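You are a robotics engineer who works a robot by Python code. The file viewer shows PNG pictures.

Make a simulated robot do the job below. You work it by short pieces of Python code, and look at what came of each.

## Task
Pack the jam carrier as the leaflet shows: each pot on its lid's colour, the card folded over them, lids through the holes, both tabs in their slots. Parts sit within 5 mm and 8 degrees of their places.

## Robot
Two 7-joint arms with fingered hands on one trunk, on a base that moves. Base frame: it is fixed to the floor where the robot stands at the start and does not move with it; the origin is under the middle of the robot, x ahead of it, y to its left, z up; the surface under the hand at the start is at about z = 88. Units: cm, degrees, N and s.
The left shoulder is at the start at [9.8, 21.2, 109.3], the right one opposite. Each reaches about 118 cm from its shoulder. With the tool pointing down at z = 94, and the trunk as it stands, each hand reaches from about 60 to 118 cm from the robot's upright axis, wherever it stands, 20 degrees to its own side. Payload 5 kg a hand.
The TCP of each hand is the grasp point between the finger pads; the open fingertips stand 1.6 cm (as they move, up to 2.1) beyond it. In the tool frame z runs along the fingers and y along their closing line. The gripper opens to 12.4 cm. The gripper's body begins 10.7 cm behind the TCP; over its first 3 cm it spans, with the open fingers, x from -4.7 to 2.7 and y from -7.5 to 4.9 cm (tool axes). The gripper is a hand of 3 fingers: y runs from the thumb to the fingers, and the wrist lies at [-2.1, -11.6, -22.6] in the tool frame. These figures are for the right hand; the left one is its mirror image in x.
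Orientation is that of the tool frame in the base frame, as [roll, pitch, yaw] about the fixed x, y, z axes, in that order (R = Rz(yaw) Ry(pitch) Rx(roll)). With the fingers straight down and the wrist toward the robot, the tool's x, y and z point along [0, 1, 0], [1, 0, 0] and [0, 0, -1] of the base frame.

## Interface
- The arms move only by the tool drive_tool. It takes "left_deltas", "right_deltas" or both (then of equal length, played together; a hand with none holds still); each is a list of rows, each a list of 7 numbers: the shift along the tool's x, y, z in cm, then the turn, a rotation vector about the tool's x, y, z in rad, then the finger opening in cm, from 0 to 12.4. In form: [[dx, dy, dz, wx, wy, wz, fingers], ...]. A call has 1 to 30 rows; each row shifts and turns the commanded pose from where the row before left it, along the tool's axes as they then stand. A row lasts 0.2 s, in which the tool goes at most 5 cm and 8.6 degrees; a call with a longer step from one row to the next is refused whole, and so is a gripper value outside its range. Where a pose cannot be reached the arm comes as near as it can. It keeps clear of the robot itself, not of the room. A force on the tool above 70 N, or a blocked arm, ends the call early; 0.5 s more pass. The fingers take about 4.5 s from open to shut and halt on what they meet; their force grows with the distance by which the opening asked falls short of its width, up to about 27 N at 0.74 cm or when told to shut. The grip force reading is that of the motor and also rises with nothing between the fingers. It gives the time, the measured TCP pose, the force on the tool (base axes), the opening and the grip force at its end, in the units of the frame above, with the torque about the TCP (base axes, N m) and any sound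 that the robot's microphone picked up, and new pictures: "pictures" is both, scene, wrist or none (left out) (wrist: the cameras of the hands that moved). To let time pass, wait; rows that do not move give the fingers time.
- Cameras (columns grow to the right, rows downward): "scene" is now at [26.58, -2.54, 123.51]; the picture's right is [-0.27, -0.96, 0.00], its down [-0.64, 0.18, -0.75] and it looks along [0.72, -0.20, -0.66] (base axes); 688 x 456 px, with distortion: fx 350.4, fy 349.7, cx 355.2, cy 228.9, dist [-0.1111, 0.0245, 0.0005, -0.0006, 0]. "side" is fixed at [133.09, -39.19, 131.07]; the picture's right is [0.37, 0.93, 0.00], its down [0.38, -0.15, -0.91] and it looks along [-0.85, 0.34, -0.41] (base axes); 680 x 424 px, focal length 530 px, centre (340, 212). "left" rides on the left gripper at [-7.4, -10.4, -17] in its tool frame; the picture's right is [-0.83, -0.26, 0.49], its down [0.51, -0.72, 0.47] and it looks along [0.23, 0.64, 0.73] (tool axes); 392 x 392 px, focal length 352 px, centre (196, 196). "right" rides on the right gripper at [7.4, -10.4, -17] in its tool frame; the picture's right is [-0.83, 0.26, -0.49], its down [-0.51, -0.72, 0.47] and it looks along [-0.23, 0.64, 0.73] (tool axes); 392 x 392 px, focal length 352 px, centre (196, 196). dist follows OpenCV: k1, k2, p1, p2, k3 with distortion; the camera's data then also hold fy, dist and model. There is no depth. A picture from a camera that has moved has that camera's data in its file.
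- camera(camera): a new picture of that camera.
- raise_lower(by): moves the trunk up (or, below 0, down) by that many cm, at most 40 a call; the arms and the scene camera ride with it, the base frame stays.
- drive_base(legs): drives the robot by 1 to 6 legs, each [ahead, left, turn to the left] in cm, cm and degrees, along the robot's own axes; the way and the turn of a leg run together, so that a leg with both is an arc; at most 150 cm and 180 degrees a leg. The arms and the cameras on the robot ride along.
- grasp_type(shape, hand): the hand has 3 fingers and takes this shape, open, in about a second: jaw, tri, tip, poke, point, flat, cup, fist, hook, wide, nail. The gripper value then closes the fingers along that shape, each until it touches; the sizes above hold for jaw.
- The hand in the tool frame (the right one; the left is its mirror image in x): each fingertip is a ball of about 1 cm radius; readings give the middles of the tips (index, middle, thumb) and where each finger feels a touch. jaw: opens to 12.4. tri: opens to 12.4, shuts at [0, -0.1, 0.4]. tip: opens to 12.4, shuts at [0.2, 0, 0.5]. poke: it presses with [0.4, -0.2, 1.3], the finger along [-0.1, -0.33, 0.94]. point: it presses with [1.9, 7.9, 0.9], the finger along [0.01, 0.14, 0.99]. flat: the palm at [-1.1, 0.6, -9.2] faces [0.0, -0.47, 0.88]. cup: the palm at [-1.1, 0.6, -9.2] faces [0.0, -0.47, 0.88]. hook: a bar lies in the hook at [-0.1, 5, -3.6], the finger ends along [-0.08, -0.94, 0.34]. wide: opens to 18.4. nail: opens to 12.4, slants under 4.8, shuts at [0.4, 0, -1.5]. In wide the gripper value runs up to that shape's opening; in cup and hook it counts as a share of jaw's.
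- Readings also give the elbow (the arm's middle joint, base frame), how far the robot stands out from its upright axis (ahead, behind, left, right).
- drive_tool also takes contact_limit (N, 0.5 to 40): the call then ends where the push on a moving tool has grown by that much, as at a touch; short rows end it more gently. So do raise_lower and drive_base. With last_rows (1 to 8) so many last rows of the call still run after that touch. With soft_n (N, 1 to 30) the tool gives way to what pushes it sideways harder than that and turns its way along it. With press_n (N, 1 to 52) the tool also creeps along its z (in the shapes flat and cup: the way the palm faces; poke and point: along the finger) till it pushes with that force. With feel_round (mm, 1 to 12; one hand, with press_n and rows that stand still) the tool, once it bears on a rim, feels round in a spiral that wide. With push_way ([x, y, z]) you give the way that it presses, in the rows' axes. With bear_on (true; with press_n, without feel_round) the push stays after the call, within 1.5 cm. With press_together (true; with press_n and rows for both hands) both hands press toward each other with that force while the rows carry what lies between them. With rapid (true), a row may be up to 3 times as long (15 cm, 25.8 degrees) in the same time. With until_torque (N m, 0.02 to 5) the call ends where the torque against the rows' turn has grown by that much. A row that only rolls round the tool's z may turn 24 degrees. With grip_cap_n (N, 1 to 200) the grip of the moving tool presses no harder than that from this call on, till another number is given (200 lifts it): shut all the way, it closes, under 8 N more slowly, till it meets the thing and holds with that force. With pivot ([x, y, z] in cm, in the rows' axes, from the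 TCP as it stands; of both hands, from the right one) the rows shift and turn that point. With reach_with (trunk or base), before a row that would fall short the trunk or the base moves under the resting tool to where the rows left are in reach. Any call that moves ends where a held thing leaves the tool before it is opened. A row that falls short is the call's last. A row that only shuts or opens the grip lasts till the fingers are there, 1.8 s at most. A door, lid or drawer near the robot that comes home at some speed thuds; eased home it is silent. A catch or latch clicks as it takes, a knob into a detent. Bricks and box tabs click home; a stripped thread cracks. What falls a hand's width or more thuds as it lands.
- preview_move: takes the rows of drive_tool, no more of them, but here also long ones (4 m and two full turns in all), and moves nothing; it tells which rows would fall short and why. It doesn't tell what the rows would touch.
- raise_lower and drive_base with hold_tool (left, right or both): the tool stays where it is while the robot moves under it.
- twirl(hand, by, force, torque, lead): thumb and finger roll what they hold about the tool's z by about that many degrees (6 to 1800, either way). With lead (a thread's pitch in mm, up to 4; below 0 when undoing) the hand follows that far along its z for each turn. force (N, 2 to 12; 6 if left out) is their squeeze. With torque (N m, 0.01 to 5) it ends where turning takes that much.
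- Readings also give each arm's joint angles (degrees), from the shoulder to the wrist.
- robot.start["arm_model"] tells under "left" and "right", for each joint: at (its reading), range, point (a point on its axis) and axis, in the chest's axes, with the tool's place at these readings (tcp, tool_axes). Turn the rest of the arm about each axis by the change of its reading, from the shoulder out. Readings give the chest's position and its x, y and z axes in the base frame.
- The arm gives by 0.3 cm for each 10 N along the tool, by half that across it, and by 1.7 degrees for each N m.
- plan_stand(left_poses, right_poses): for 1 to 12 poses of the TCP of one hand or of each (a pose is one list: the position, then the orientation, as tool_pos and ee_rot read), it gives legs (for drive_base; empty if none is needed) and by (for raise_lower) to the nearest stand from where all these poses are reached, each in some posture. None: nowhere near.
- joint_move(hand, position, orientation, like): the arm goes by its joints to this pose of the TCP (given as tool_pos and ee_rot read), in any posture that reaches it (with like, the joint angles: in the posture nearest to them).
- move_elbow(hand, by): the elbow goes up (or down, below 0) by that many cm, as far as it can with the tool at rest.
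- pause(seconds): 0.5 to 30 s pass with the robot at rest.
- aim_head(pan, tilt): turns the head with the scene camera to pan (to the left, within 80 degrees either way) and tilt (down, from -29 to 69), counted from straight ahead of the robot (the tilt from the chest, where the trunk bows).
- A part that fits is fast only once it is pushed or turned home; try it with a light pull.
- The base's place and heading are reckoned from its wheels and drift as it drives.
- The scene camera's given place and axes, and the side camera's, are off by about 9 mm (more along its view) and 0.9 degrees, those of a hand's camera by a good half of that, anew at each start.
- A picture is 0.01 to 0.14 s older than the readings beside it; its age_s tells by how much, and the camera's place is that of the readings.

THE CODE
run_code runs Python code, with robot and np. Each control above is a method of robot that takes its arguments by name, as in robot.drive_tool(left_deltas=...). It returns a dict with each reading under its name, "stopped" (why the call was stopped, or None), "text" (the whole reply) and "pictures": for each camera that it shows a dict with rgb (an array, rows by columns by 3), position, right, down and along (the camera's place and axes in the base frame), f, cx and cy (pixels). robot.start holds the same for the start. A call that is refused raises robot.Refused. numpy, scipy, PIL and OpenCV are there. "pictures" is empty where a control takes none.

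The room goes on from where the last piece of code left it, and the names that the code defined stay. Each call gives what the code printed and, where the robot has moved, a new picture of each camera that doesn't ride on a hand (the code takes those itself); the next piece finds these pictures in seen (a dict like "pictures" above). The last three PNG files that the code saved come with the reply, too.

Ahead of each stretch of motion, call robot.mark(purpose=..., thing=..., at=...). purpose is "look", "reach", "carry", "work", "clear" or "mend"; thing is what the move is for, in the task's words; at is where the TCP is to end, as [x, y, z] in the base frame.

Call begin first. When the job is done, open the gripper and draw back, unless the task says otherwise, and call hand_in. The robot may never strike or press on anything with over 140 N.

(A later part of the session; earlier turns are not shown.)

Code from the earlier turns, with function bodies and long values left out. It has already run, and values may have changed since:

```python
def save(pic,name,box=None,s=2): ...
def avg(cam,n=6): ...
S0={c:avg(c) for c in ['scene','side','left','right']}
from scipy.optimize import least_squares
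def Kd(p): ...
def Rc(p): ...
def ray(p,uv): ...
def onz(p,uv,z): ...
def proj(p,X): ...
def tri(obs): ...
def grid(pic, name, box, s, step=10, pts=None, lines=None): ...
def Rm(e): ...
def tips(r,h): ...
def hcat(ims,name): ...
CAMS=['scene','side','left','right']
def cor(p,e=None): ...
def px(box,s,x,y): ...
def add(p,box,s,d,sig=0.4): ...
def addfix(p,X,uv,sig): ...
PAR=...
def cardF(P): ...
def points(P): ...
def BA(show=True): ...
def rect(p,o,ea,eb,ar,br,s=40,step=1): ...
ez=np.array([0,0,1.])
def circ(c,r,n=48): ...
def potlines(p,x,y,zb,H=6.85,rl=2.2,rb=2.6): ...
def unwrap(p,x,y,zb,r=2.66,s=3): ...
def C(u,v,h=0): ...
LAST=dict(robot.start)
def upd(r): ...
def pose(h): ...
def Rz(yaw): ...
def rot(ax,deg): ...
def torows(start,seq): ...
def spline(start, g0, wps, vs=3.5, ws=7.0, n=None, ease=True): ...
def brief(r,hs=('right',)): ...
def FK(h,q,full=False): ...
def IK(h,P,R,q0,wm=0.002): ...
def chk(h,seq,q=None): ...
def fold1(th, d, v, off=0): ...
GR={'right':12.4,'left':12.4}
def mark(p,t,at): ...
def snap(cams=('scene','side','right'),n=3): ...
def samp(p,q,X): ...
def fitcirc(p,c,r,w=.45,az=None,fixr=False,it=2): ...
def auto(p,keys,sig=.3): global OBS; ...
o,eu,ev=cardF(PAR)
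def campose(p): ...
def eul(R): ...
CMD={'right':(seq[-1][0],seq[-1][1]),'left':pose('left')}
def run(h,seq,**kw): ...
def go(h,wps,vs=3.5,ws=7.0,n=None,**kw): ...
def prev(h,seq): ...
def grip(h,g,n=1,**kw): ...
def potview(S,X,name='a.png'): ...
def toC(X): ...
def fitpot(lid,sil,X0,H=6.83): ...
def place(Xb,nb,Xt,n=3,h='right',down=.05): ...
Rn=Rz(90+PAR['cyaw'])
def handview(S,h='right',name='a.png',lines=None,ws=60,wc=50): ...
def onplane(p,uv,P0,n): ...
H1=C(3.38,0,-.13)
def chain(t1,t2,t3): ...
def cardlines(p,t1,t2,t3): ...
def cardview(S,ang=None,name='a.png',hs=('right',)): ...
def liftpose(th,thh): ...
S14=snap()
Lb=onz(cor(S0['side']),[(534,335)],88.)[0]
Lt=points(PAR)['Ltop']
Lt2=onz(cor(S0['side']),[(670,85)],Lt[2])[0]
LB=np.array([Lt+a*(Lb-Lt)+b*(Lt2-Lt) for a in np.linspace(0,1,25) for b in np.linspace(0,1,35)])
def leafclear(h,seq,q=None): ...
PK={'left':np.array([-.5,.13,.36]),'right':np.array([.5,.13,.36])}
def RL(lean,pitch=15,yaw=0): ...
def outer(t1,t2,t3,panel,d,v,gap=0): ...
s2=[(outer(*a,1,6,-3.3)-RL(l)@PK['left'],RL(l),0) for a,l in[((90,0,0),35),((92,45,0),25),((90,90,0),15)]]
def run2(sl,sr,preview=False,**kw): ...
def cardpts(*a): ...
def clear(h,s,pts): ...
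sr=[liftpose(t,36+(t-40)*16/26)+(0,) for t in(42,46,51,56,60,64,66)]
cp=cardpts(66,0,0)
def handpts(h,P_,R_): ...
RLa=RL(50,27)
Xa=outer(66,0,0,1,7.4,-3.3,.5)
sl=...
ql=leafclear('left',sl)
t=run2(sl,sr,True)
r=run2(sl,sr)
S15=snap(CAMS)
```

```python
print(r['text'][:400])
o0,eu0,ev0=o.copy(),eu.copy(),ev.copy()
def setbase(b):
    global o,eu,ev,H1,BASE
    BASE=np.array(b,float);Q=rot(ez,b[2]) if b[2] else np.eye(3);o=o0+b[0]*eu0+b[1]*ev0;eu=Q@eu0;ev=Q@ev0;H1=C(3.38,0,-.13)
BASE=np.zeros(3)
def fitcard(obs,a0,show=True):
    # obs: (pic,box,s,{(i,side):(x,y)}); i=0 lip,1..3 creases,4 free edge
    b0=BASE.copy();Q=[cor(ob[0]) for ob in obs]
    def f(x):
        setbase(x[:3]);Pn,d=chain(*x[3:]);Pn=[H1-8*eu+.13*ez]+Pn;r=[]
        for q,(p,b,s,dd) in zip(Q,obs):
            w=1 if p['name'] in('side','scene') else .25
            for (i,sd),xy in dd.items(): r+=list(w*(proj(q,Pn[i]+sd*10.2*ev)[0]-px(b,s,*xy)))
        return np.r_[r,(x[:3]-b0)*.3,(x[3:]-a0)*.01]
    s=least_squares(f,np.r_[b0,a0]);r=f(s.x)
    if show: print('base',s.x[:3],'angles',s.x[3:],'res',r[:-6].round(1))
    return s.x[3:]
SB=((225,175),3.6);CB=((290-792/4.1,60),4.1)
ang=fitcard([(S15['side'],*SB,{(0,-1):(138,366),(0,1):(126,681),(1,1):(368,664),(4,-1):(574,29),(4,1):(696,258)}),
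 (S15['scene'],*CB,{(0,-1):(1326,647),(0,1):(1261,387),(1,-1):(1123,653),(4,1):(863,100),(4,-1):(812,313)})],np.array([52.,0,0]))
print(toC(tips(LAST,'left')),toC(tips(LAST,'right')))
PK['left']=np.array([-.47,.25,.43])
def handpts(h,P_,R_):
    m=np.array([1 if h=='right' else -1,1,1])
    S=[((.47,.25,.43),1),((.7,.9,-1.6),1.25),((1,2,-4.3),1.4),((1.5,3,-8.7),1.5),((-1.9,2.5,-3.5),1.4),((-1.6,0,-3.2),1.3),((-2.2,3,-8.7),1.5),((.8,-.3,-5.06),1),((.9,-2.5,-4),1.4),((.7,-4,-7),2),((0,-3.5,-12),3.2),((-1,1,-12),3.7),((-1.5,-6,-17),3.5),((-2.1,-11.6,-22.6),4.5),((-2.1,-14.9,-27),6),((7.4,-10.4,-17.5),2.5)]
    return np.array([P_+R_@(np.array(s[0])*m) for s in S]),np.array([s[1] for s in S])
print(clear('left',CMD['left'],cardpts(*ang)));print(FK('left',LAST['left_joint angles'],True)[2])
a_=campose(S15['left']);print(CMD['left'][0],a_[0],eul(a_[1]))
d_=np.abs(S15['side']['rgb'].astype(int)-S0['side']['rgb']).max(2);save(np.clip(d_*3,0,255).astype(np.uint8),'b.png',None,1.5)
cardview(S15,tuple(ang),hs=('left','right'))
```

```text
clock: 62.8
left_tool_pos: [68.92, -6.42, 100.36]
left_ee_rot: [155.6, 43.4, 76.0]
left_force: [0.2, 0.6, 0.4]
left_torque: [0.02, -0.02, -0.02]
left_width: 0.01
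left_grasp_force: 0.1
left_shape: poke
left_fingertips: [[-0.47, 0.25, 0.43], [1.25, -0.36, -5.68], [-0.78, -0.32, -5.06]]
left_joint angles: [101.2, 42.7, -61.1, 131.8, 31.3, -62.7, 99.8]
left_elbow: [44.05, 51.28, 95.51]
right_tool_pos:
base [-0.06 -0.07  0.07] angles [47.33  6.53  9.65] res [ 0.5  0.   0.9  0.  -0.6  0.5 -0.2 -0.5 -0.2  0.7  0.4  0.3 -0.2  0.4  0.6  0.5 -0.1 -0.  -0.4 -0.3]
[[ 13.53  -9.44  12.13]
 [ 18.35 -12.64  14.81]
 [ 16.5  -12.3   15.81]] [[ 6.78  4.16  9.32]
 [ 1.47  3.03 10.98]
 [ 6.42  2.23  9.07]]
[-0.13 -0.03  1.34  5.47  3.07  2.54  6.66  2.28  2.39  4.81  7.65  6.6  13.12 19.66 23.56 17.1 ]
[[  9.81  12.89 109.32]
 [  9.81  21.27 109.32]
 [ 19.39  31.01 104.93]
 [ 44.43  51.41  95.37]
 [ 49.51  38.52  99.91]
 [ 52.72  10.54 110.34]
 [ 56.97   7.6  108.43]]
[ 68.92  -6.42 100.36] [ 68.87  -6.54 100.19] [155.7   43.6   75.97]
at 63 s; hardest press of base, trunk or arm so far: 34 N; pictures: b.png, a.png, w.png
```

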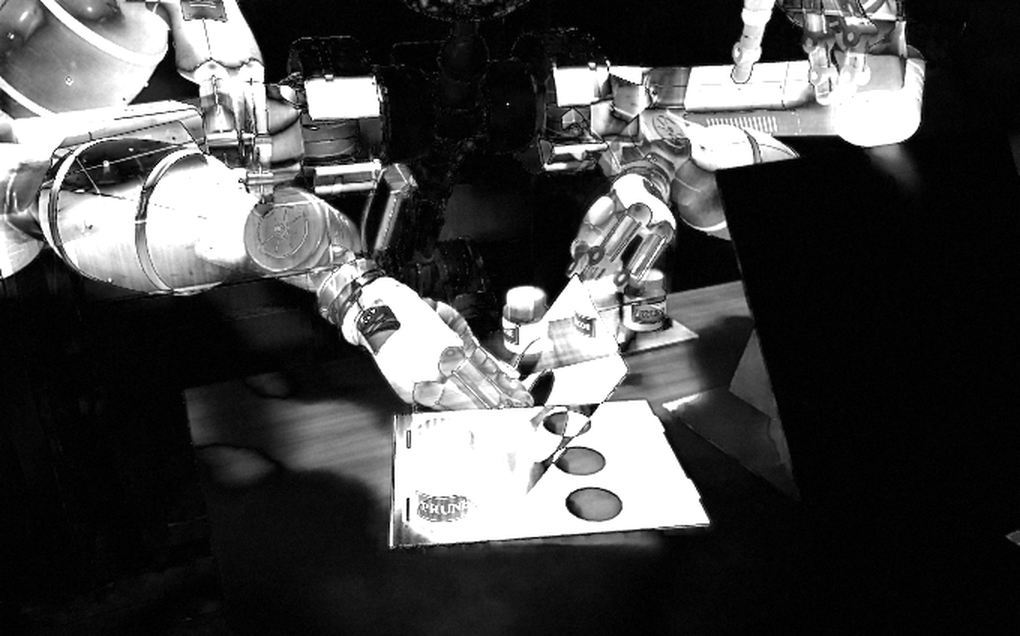

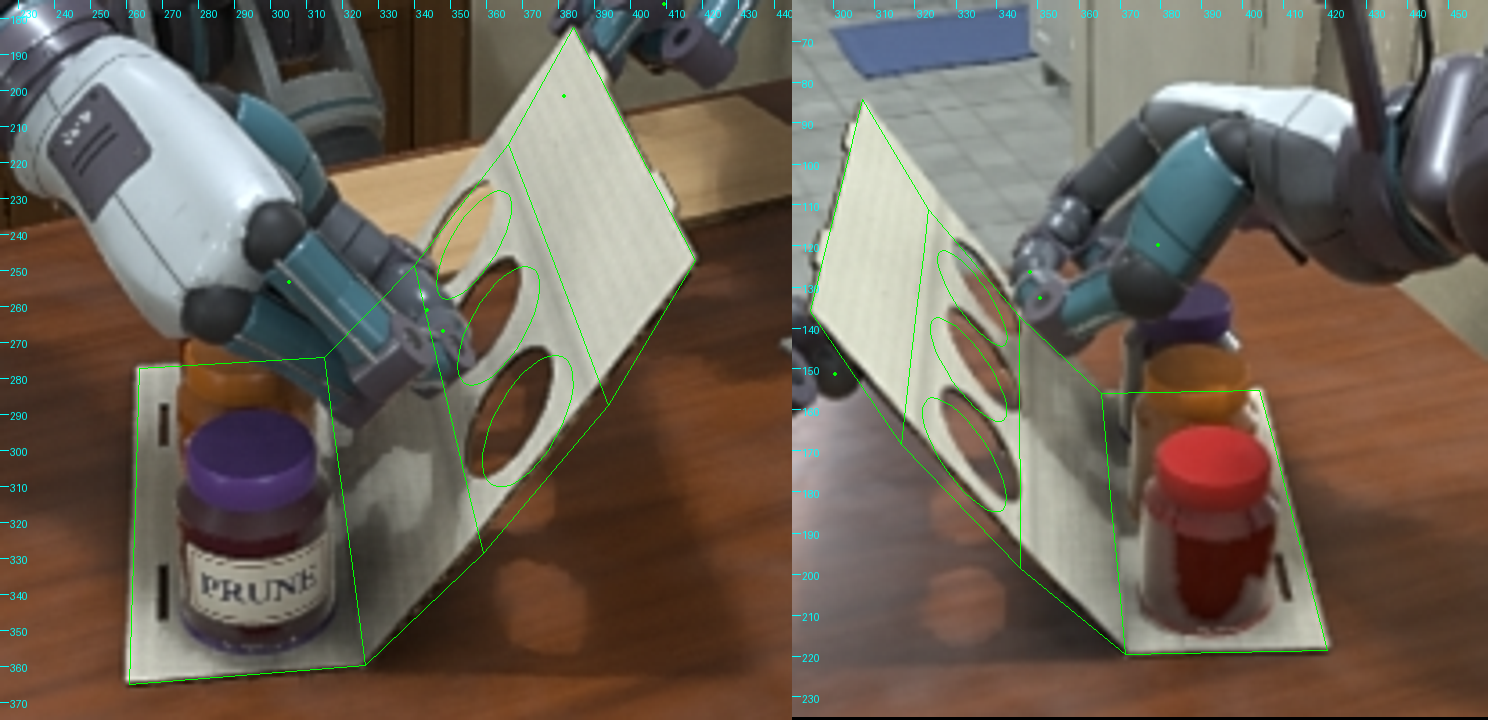

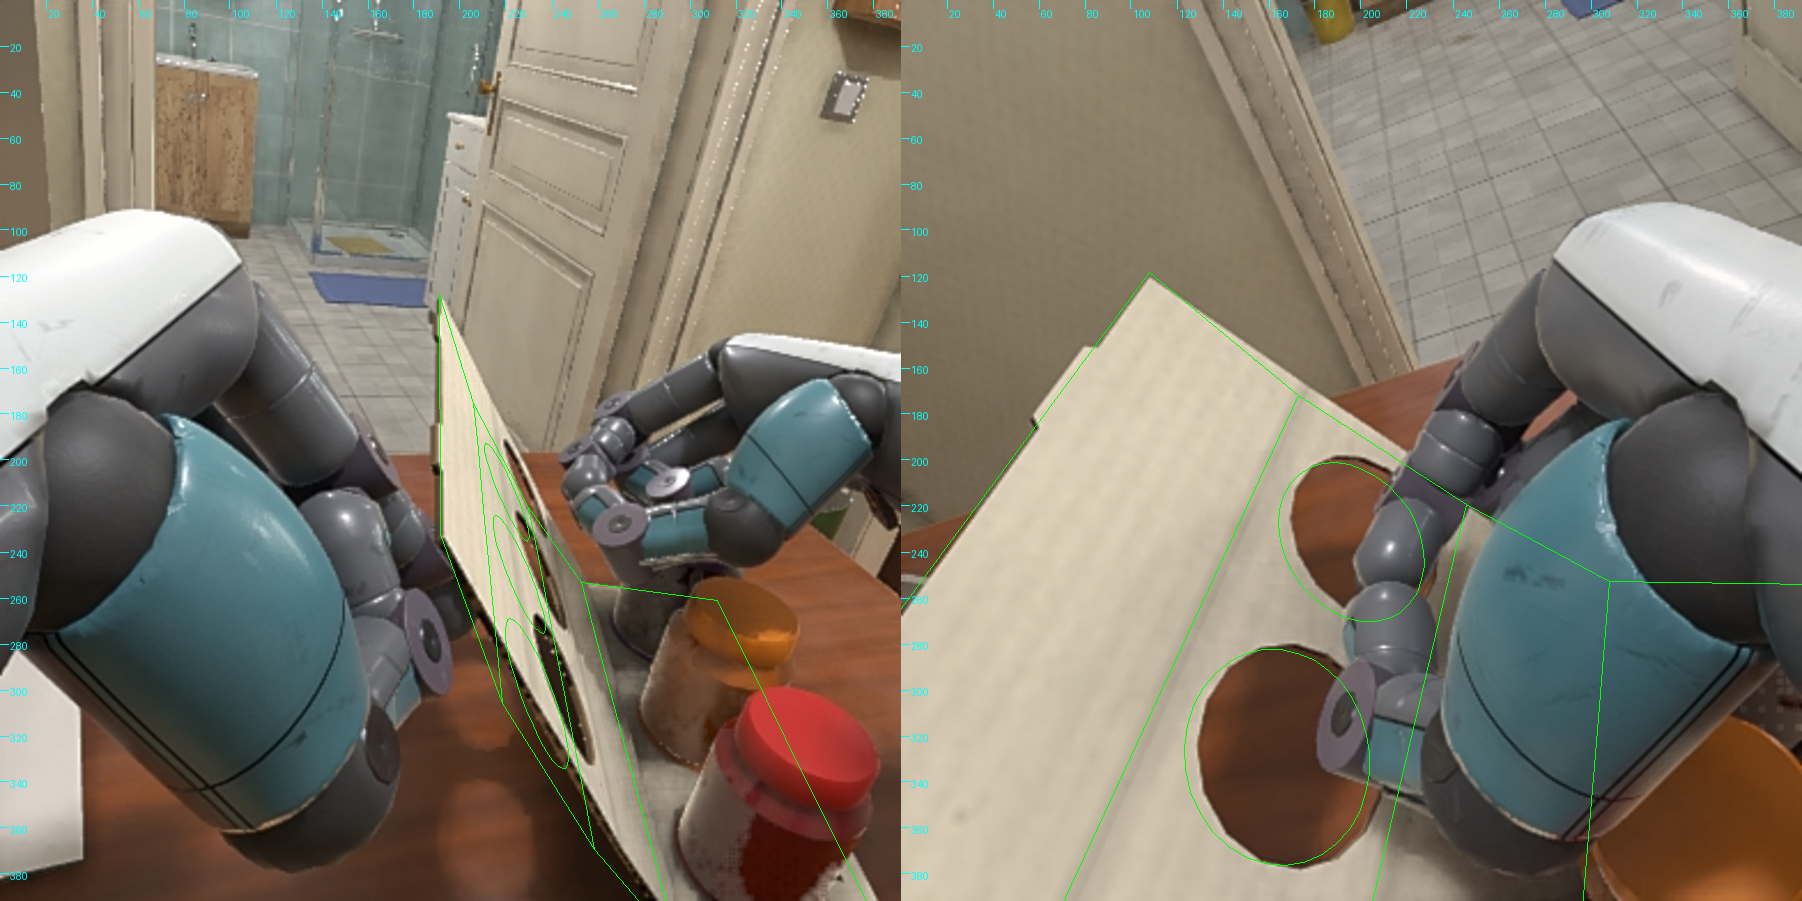

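```python
setbase([-.08,-.03,0])
mark('mend','left forearm clear of the table',CMD['left'][0])
r=upd(robot.move_elbow(hand='left',by=18));brief(r,('left',))
CMD['left']=pose('left')
print(FK('left',LAST['left_joint angles'],True)[2])
S16=snap(CAMS);cardview(S16,(54.5,0,0),hs=('left','right'))
a_=campose(S16['left']);print(CMD['left'][0],a_[0],eul(a_[1]))
print(clear('left',CMD['left'],cardpts(54.5,0,0)))
```

```text
stopped None clock 64.8
left
  tool_pos=[68.92, -6.41, 100.34]
  ee_rot=[155.6, 43.4, 76.0]
  force=[-0.5, -0.5, 0.2]
  torque=[-0.01, -0.01, 0.01]
  width=0.01
  grasp_force=0.0
  shape=poke
  fingertips=[[-0.47, 0.25, 0.43], [1.25, -0.36, -5.68], [-0.78, -0.32, -5.06]]
  joint angles=[133.3, 47.3, -96.9, 131.8, 25.7, -50.6, 125.9]
  elbow=[44.87, 53.75, 113.49]
trunk travel left (down, up) [-28.2, 28.1]
robot x, y, heading [0.02, 0.09, 0.3]
chest position [8.06, 0.01, 110.54]
hardest press of base, trunk or arm so far 34 N
stops so far 1
[[  9.68  12.8  109.37]
 [  9.68  21.18 109.37]
 [ 19.33  31.73 110.64]
 [ 44.5   53.92 113.52]
 [ 49.53  40.27 112.61]
 [ 52.61  10.48 110.31]
 [ 56.85   7.54 108.39]]
[ 68.92  -6.41 100.34] [ 68.87  -6.52 100.17] [155.67  43.63  75.97]
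[ 0.18 -0.01  1.19  5.33  2.94  2.49  6.5   2.2   2.42  4.8   7.59  6.48 13.06 19.62 23.53 17.11]
at 65 s; hardest press of base, trunk or arm so far: 34 N; pictures: scene, side, a.png, w.png
```

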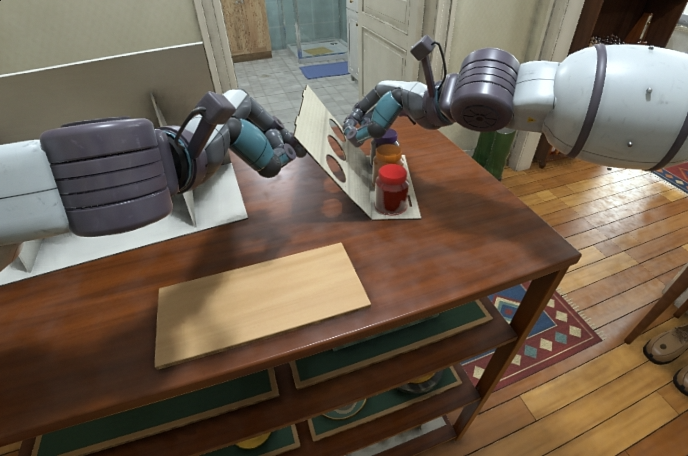

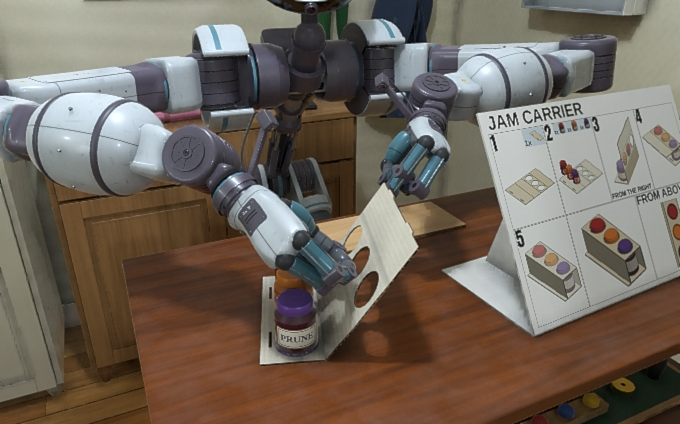

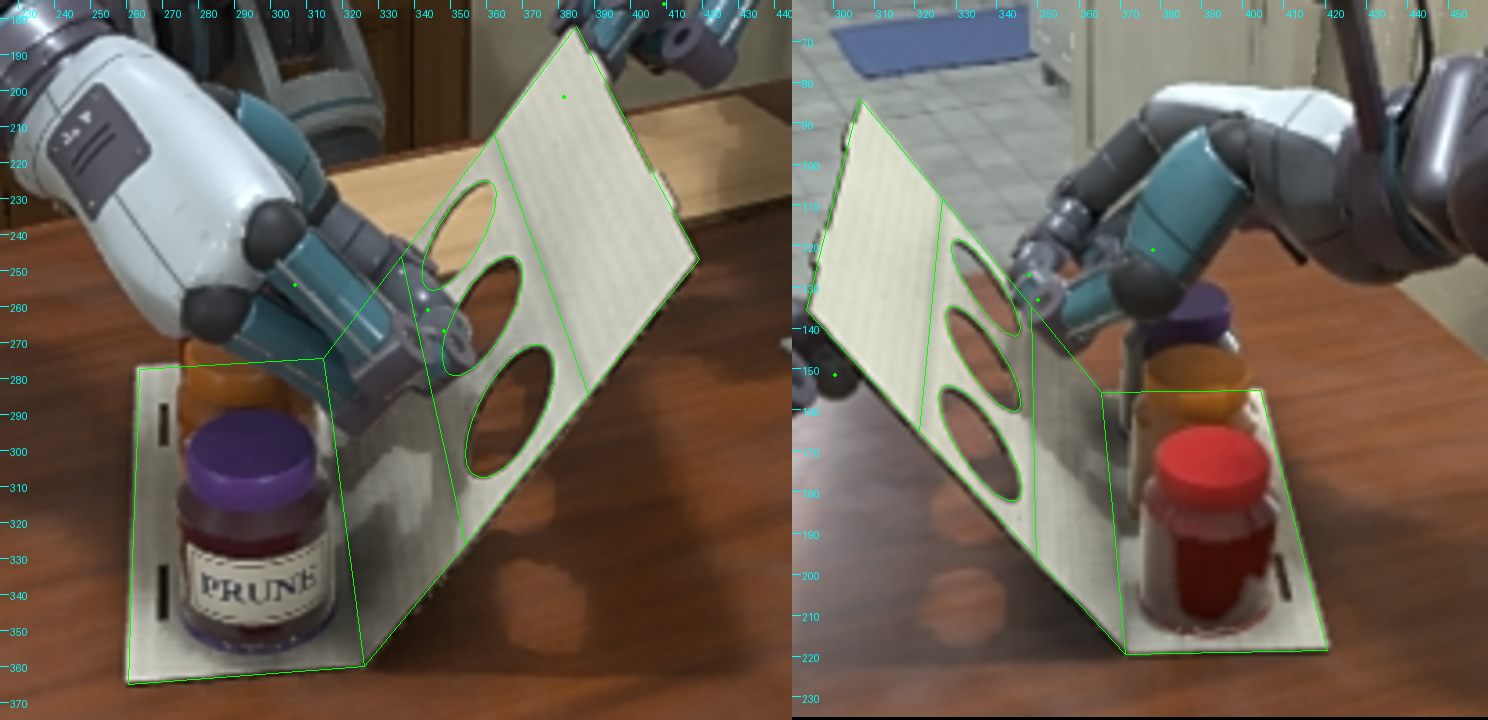

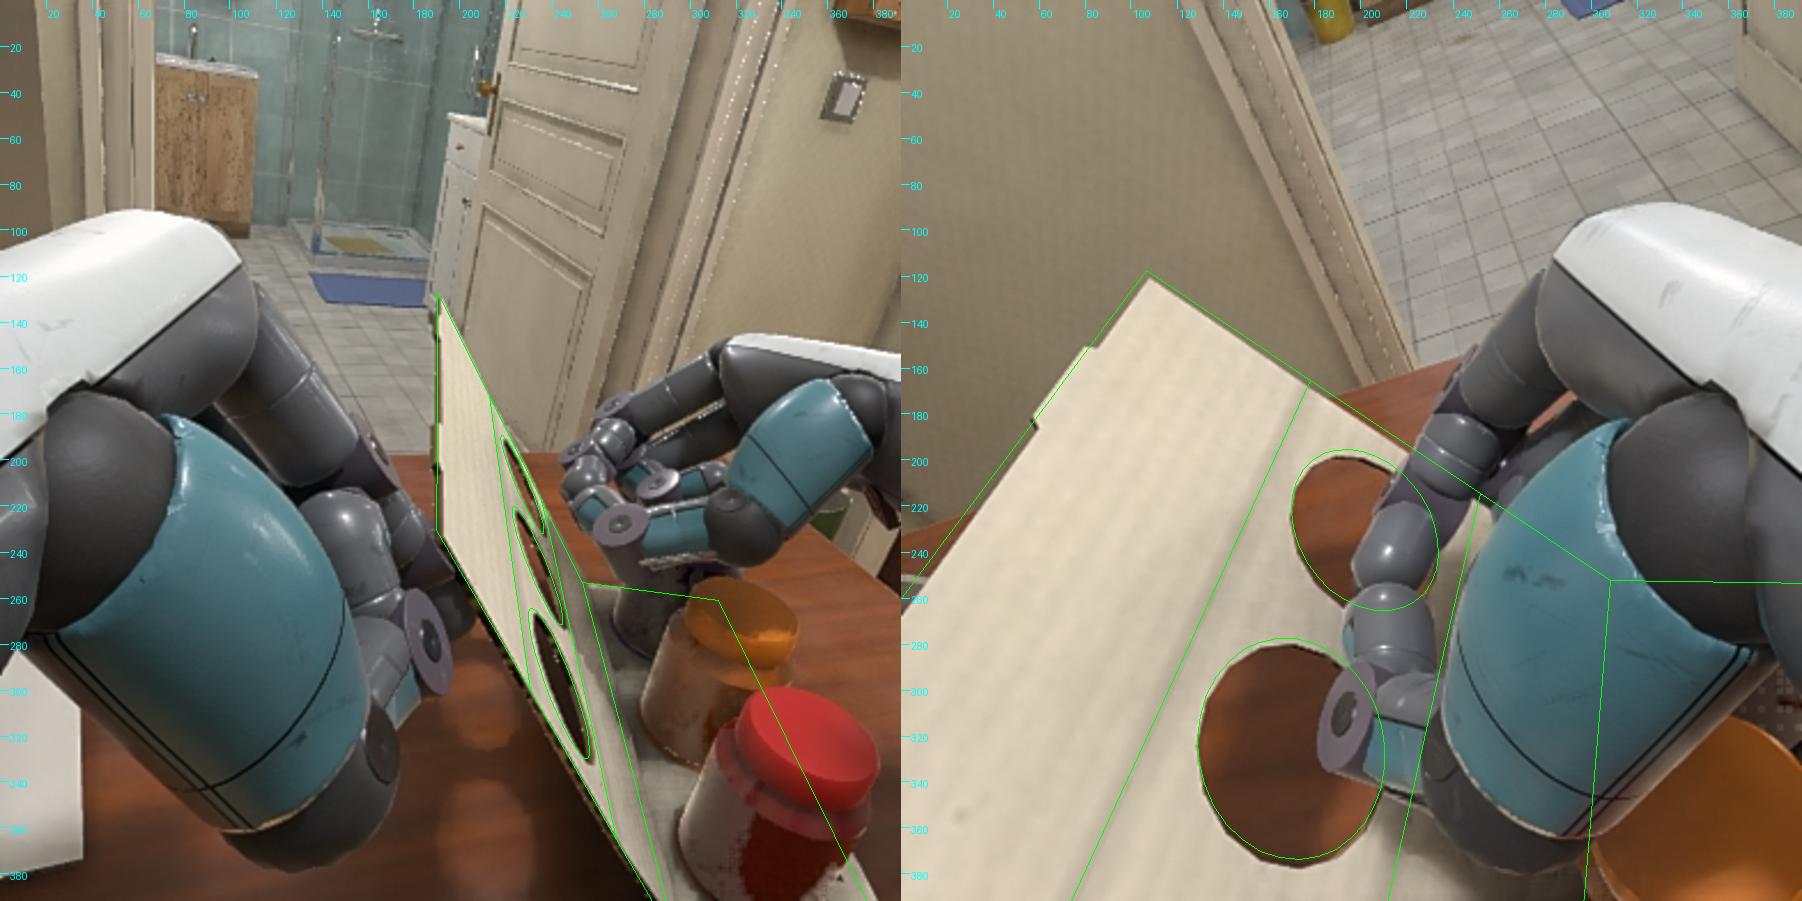

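```python
def armcheck(h,seq):
    q=LAST[h+'_joint angles'];out=[]
    for P_,R_,g in seq:
        q,e=IK(h,P_,R_,q,wm=.02);J=FK(h,q,True)[2];X,rr=handpts(h,P_,R_)
        F=np.array([J[3]+t*(J[5]-J[3]) for t in np.linspace(0,1,10)])
        out.append(((np.linalg.norm(X[:,None]-LB[None],axis=2).min(1)-rr).min(),np.linalg.norm(F[:,None]-LB[None],axis=2).min()-7.5,J[3][2],J[5][2]))
    print(h,'leaflet-hand, leaflet-forearm, elbow z, wrist z\n',np.array(out).T.round(1),q.round())
def LP(a,d,v,gap,lean,pitch): 
    R=RL(lean,pitch);return (outer(*a,1,d,v,gap)-R@PK['left'],R,0)
plan=[((54.7,0,0),9.6,-9.2,.6,47,26),((54.7,0,0),9,-8.3,.9,47,26),((54.7,0,0),8.4,-7,.9,47,26),((55,0,0),7.9,-5.6,.9,46,26),((58,0,0),7.6,-4.4,.7,46,26),((63,0,0),7.5,-3.6,.3,45,25),
 ((69,0,0),7.4,-3.3,0,43,23),((76,0,0),7.3,-3.3,0,41,21),((83,0,0),7.2,-3.3,0,39,19),((89,0,0),7.15,-3.3,0,37,17),((93,0,0),7.1,-3.3,0,36,16),((95,2,0),7.05,-3.3,0,35,15)]
sl=[LP(*p) for p in plan]
print([clear('left',s,cardpts(*p[0])).min().round(2) for s,p in zip(sl,plan)])
def RR(lean,pitch=0,yaw=0): return rot(ez,yaw)@rot(ev,lean)@rot(eu,-pitch)@Rn
PK['right']=np.array([.47,.25,.43])
sr=spline(CMD['right'],0,[(C(0,3,11.8),RR(46),0),(C(-10.5,2,13.5),RR(32),0)],vs=2.8)
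print(len(sr),[toC(s[0]).round(1).tolist() for s in sr])
armcheck('left',sl);armcheck('right',sr);print(run2(sl,sr,True))
```

```text
[np.float64(0.69), np.float64(0.98), np.float64(0.98), np.float64(0.75), np.float64(0.69), np.float64(0.44), np.float64(0.16), np.float64(0.15), np.float64(0.15), np.float64(0.16), np.float64(0.16), np.float64(0.17)]
9 [[6.9, 3.3, 8.3], [5.2, 3.3, 9.4], [2.8, 3.2, 10.7], [0.3, 3.0, 11.7], [-2.2, 2.8, 12.4], [-4.9, 2.6, 12.9], [-7.6, 2.3, 13.3], [-9.5, 2.1, 13.5], [-10.5, 2.0, 13.5]]
left leaflet-hand, leaflet-forearm, elbow z, wrist z
 [[  7.9   7.5   6.8   5.9   5.3   5.1   5.5   6.5   7.8   9.1  10.   10.8]
 [ 15.7  15.1  14.2  13.2  12.4  11.4  10.7  10.4  10.3  10.2  10.3  10.4]
 [111.4 111.  110.6 110.8 111.  112.3 114.2 116.1 117.8 119.3 120.  120.6]
 [108.5 107.9 107.4 107.2 107.6 108.8 110.5 112.  113.3 114.4 114.9 115.4]] [ 142.   30. -100.  116.   46.  -48.  113.]
right leaflet-hand, leaflet-forearm, elbow z, wrist z
 [[ 20.2  21.6  23.7  26.   28.4  30.9  33.4  35.3  36.3]
 [ 30.3  31.4  33.2  35.2  37.   38.7  40.5  41.8  42.4]
 [110.8 111.4 111.9 112.2 112.5 112.7 112.7 112.7 112.6]
 [109.1 110.6 112.5 114.1 115.7 117.3 118.7 119.5 119.8]] [ 141.   78.  -94.  116.  -99.   54. -112.]
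every row is in reach
left fingertips at the last pose, as now bent (base frame): [[72.3, -18.7, 101.3], [71.5, -13.6, 105.0], [71.1, -15.6, 105.6]]
right fingertips at the last pose, as now bent (base frame): [[74.4, -33.8, 103.4], [72.2, -37.7, 106.6], [72.6, -33.7, 103.4]]
at 65 s; hardest press of base, trunk or arm so far: 34 N; pictures: scene, side
```

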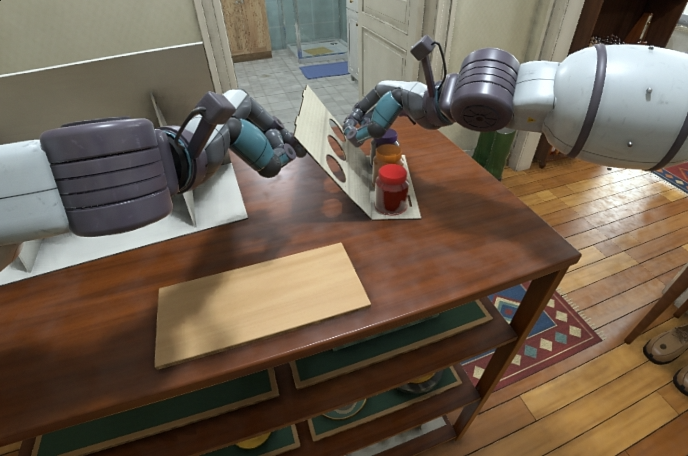

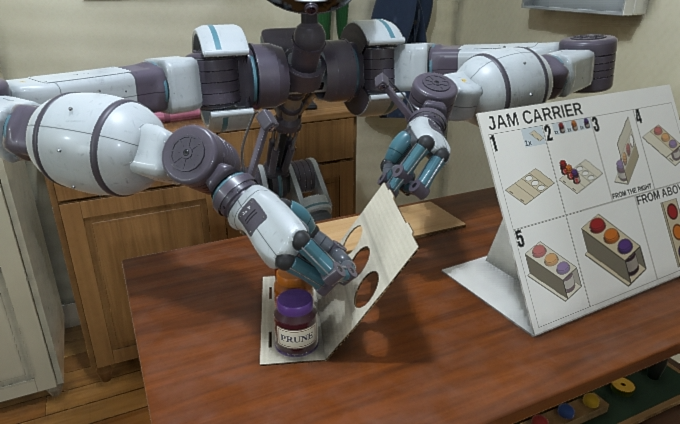

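```python
mark('work','card',sl[-1][0])
r=run2(sl,sr);brief(r,('left','right'))
S17=snap(CAMS);cardview(S17,(94.5,1,0),hs=('left','right'))
a_=campose(S17['left']);print(CMD['left'][0],a_[0],eul(a_[1]))
```

```text
stopped None clock 67.7
left
  tool_pos=[72.18, -18.02, 101.25]
  ee_rot=[165.1, 35.2, 74.7]
  force=[-0.3, 0.4, 0.3]
  torque=[0.02, -0.02, 0.01]
  width=0.01
  grasp_force=0.0
  shape=poke
  fingertips=[[-0.4, 0.03, 0.43], [1.25, -0.36, -5.68], [-0.78, -0.32, -5.06]]
  touch=[[-0.99, 0.23, 1.18], None, None]
  joint angles=[143.2, 29.8, -101.3, 116.5, 45.9, -46.7, 114.2]
  elbow=[51.35, 42.09, 121.52]
right
  tool_pos=[73.73, -33.3, 101.8]
  ee_rot=[-179.9, -32.2, 74.3]
  force=[0.2, 0.8, 0.0]
  torque=[-0.01, 0.01, 0.02]
  width=0.0
  grasp_force=2.9
  shape=nail
  fingertips=[[0.65, 0.72, -1.55], [-1.28, -0.38, -6.57], [0.27, -1.21, -1.7]]
  joint angles=[142.3, 78.5, -94.9, 115.8, -98.6, 53.9, -111.5]
  elbow=[22.12, -67.61, 112.66]
left joints allow a turn about the tool's z of [360.0, -140.0]
right joints allow a turn about the tool's z of [310.0, -30.0]
trunk travel left (down, up) [-28.2, 28.1]
robot x, y, heading [0.01, 0.09, 0.3]
chest position [8.18, 0.02, 110.38]
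hardest press of base, trunk or arm so far 34 N
stops so far 1
[ 72.19 -18.07 101.24] [ 72.03 -18.09 101.07] [165.18  35.25  74.48]
at 68 s; hardest press of base, trunk or arm so far: 34 N; pictures: scene, side, a.png, w.png
```

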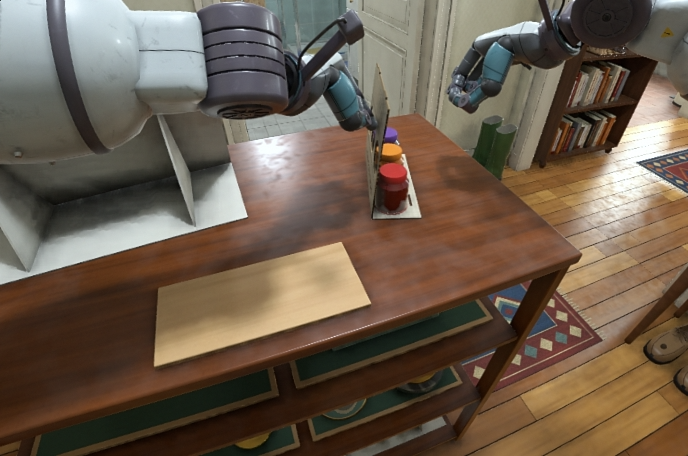

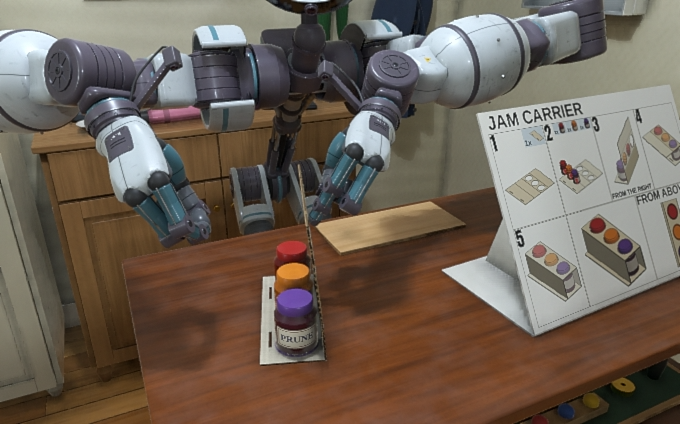

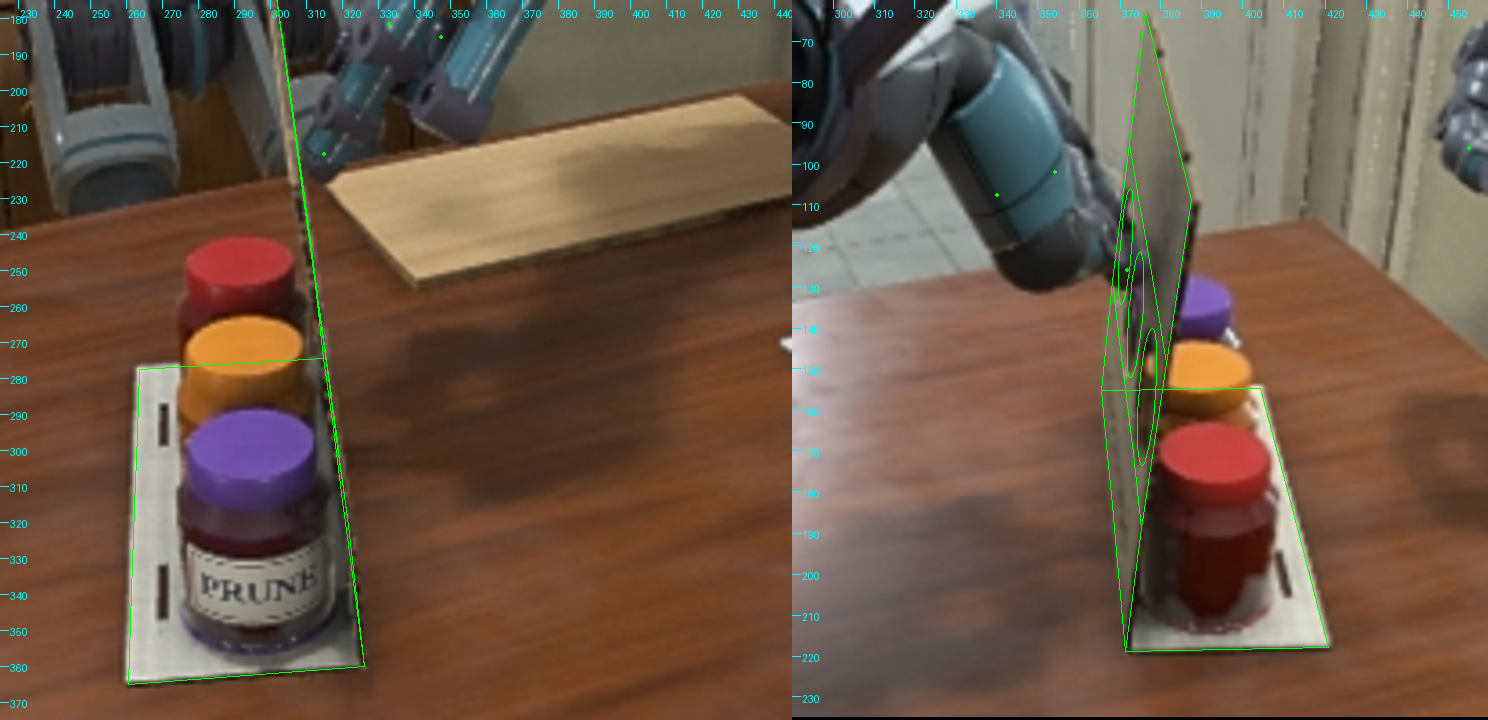

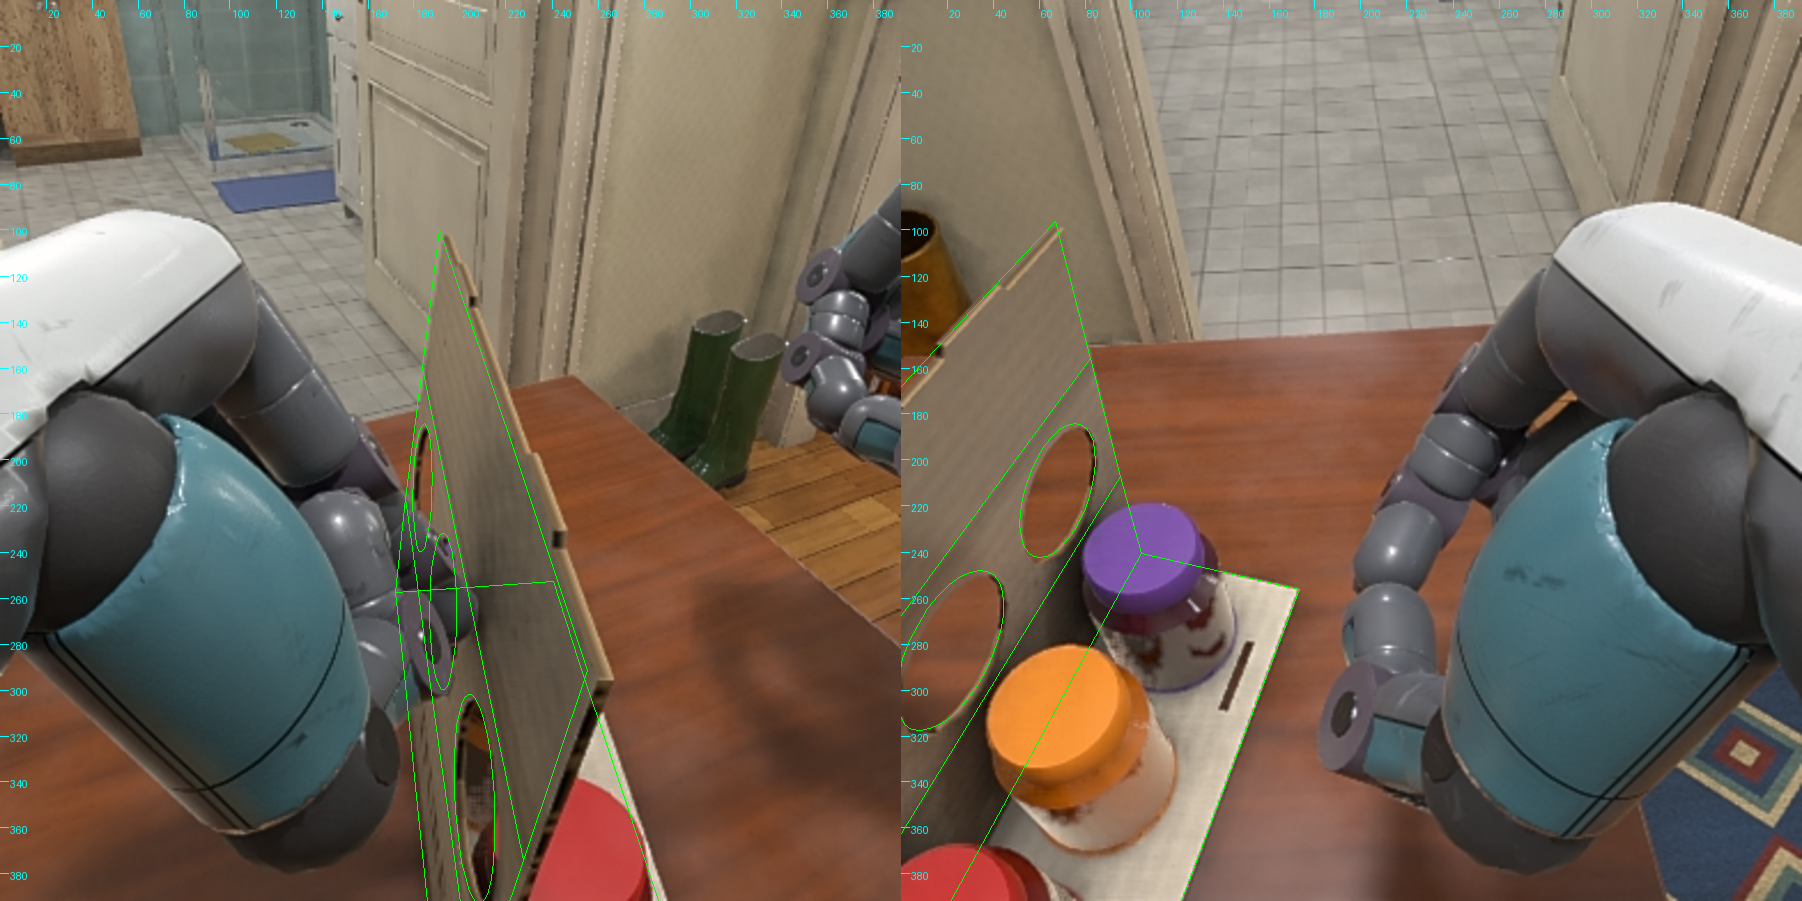

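```python
def plan2(phi):
    t1=np.interp(phi,[97,120,150,180],[96,96,91.5,90.5]);lean=np.interp(phi,[97,180],[35,15]);pitch=np.interp(phi,[97,180],[15,8])
    d=7.05-np.radians((phi-97)-(35-lean))*1.12
    return ((t1,phi-t1,0),d,-3.3,0,lean,pitch)
pl=[plan2(p) for p in(99,102,106,111,116,121,126,131,136,140,143)]
sl=[LP(*p) for p in pl];print(pl[-1],plan2(180));armcheck('left',sl+[LP(*plan2(p)) for p in(160,180)])
t=prev('left',sl);print(t);assert t.startswith('every')
mark('work','card',LP(*plan2(180))[0])
r=run('left',sl);brief(r,('left',))
def cardview(S,ang=None,name='a.png',hs=('left','right')):
    ims=[]
    T_=np.vstack([tips(LAST,h) for h in ('left','right')])
    for c,box,s in(('side',(225,195,345,375),5.5),('scene',(355,90,460,230),7)):
        ims.append(grid(S[c],None,box,s,lines=cardlines(S[c],*ang) if ang else None,pts=proj(cor(S[c]),T_)))
    hcat(ims,name)
    hcat([grid(S[h],None,(0,0,392,392),2.3,20) for h in hs],'w.png')
S18=snap(CAMS);cardview(S18,pl[-1][0])
```

```text
((np.float64(92.55), np.float64(50.45), 0), np.float64(6.367479533379142), -3.3, 0, np.float64(23.91566265060241), np.float64(11.120481927710843)) ((np.float64(90.5), np.float64(89.5), 0), np.float64(5.818495679792801), -3.3, 0, np.float64(15.0), np.float64(8.0))
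left leaflet-hand, leaflet-forearm, elbow z, wrist z
 [[ 11.2  11.6  12.2  12.9  13.5  14.1  14.6  15.2  15.7  16.1  16.3  17.9  19.2]
 [ 10.6  10.8  11.   11.1  11.3  11.5  11.7  11.9  11.9  12.   12.   12.2  12.3]
 [121.7 121.9 122.3 122.7 123.1 123.4 123.7 123.9 124.1 124.2 124.3 124.8 125.2]
 [115.5 115.7 115.9 116.1 116.2 116.3 116.4 116.4 116.4 116.4 116.3 115.8 114.9]] [ 147.   15. -105.  109.   59.  -57.  100.]
every row is in reach
left fingertips at the last pose, as now bent (base frame): [[71.0, -22.9, 98.9], [70.5, -18.6, 103.5], [70.0, -20.8, 103.8]]
stopped None clock 70.3
left
  tool_pos=[71.19, -22.26, 99.13]
  ee_rot=[168.9, 24.2, 74.8]
  force=[1.4, 2.3, 1.6]
  torque=[-0.02, 0.01, 0.0]
  width=0.01
  grasp_force=0.0
  shape=poke
  fingertips=[[-0.4, 0.03, 0.43], [1.25, -0.36, -5.68], [-0.78, -0.32, -5.06]]
  touch=[[-0.85, 0.43, 1.47], None, None]
  joint angles=[147.1, 20.4, -104.0, 111.8, 54.7, -52.0, 106.8]
  elbow=[53.06, 34.62, 125.21]
left joints allow a turn about the tool's z of [360.0, -140.0]
trunk travel left (down, up) [-28.2, 28.1]
robot x, y, heading [0.02, 0.09, 0.3]
chest position [8.19, 0.02, 110.49]
hardest press of base, trunk or arm so far 34 N
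stops so far 1
at 70 s; hardest press of base, trunk or arm so far: 34 N; pictures: scene, side, a.png, w.png
```

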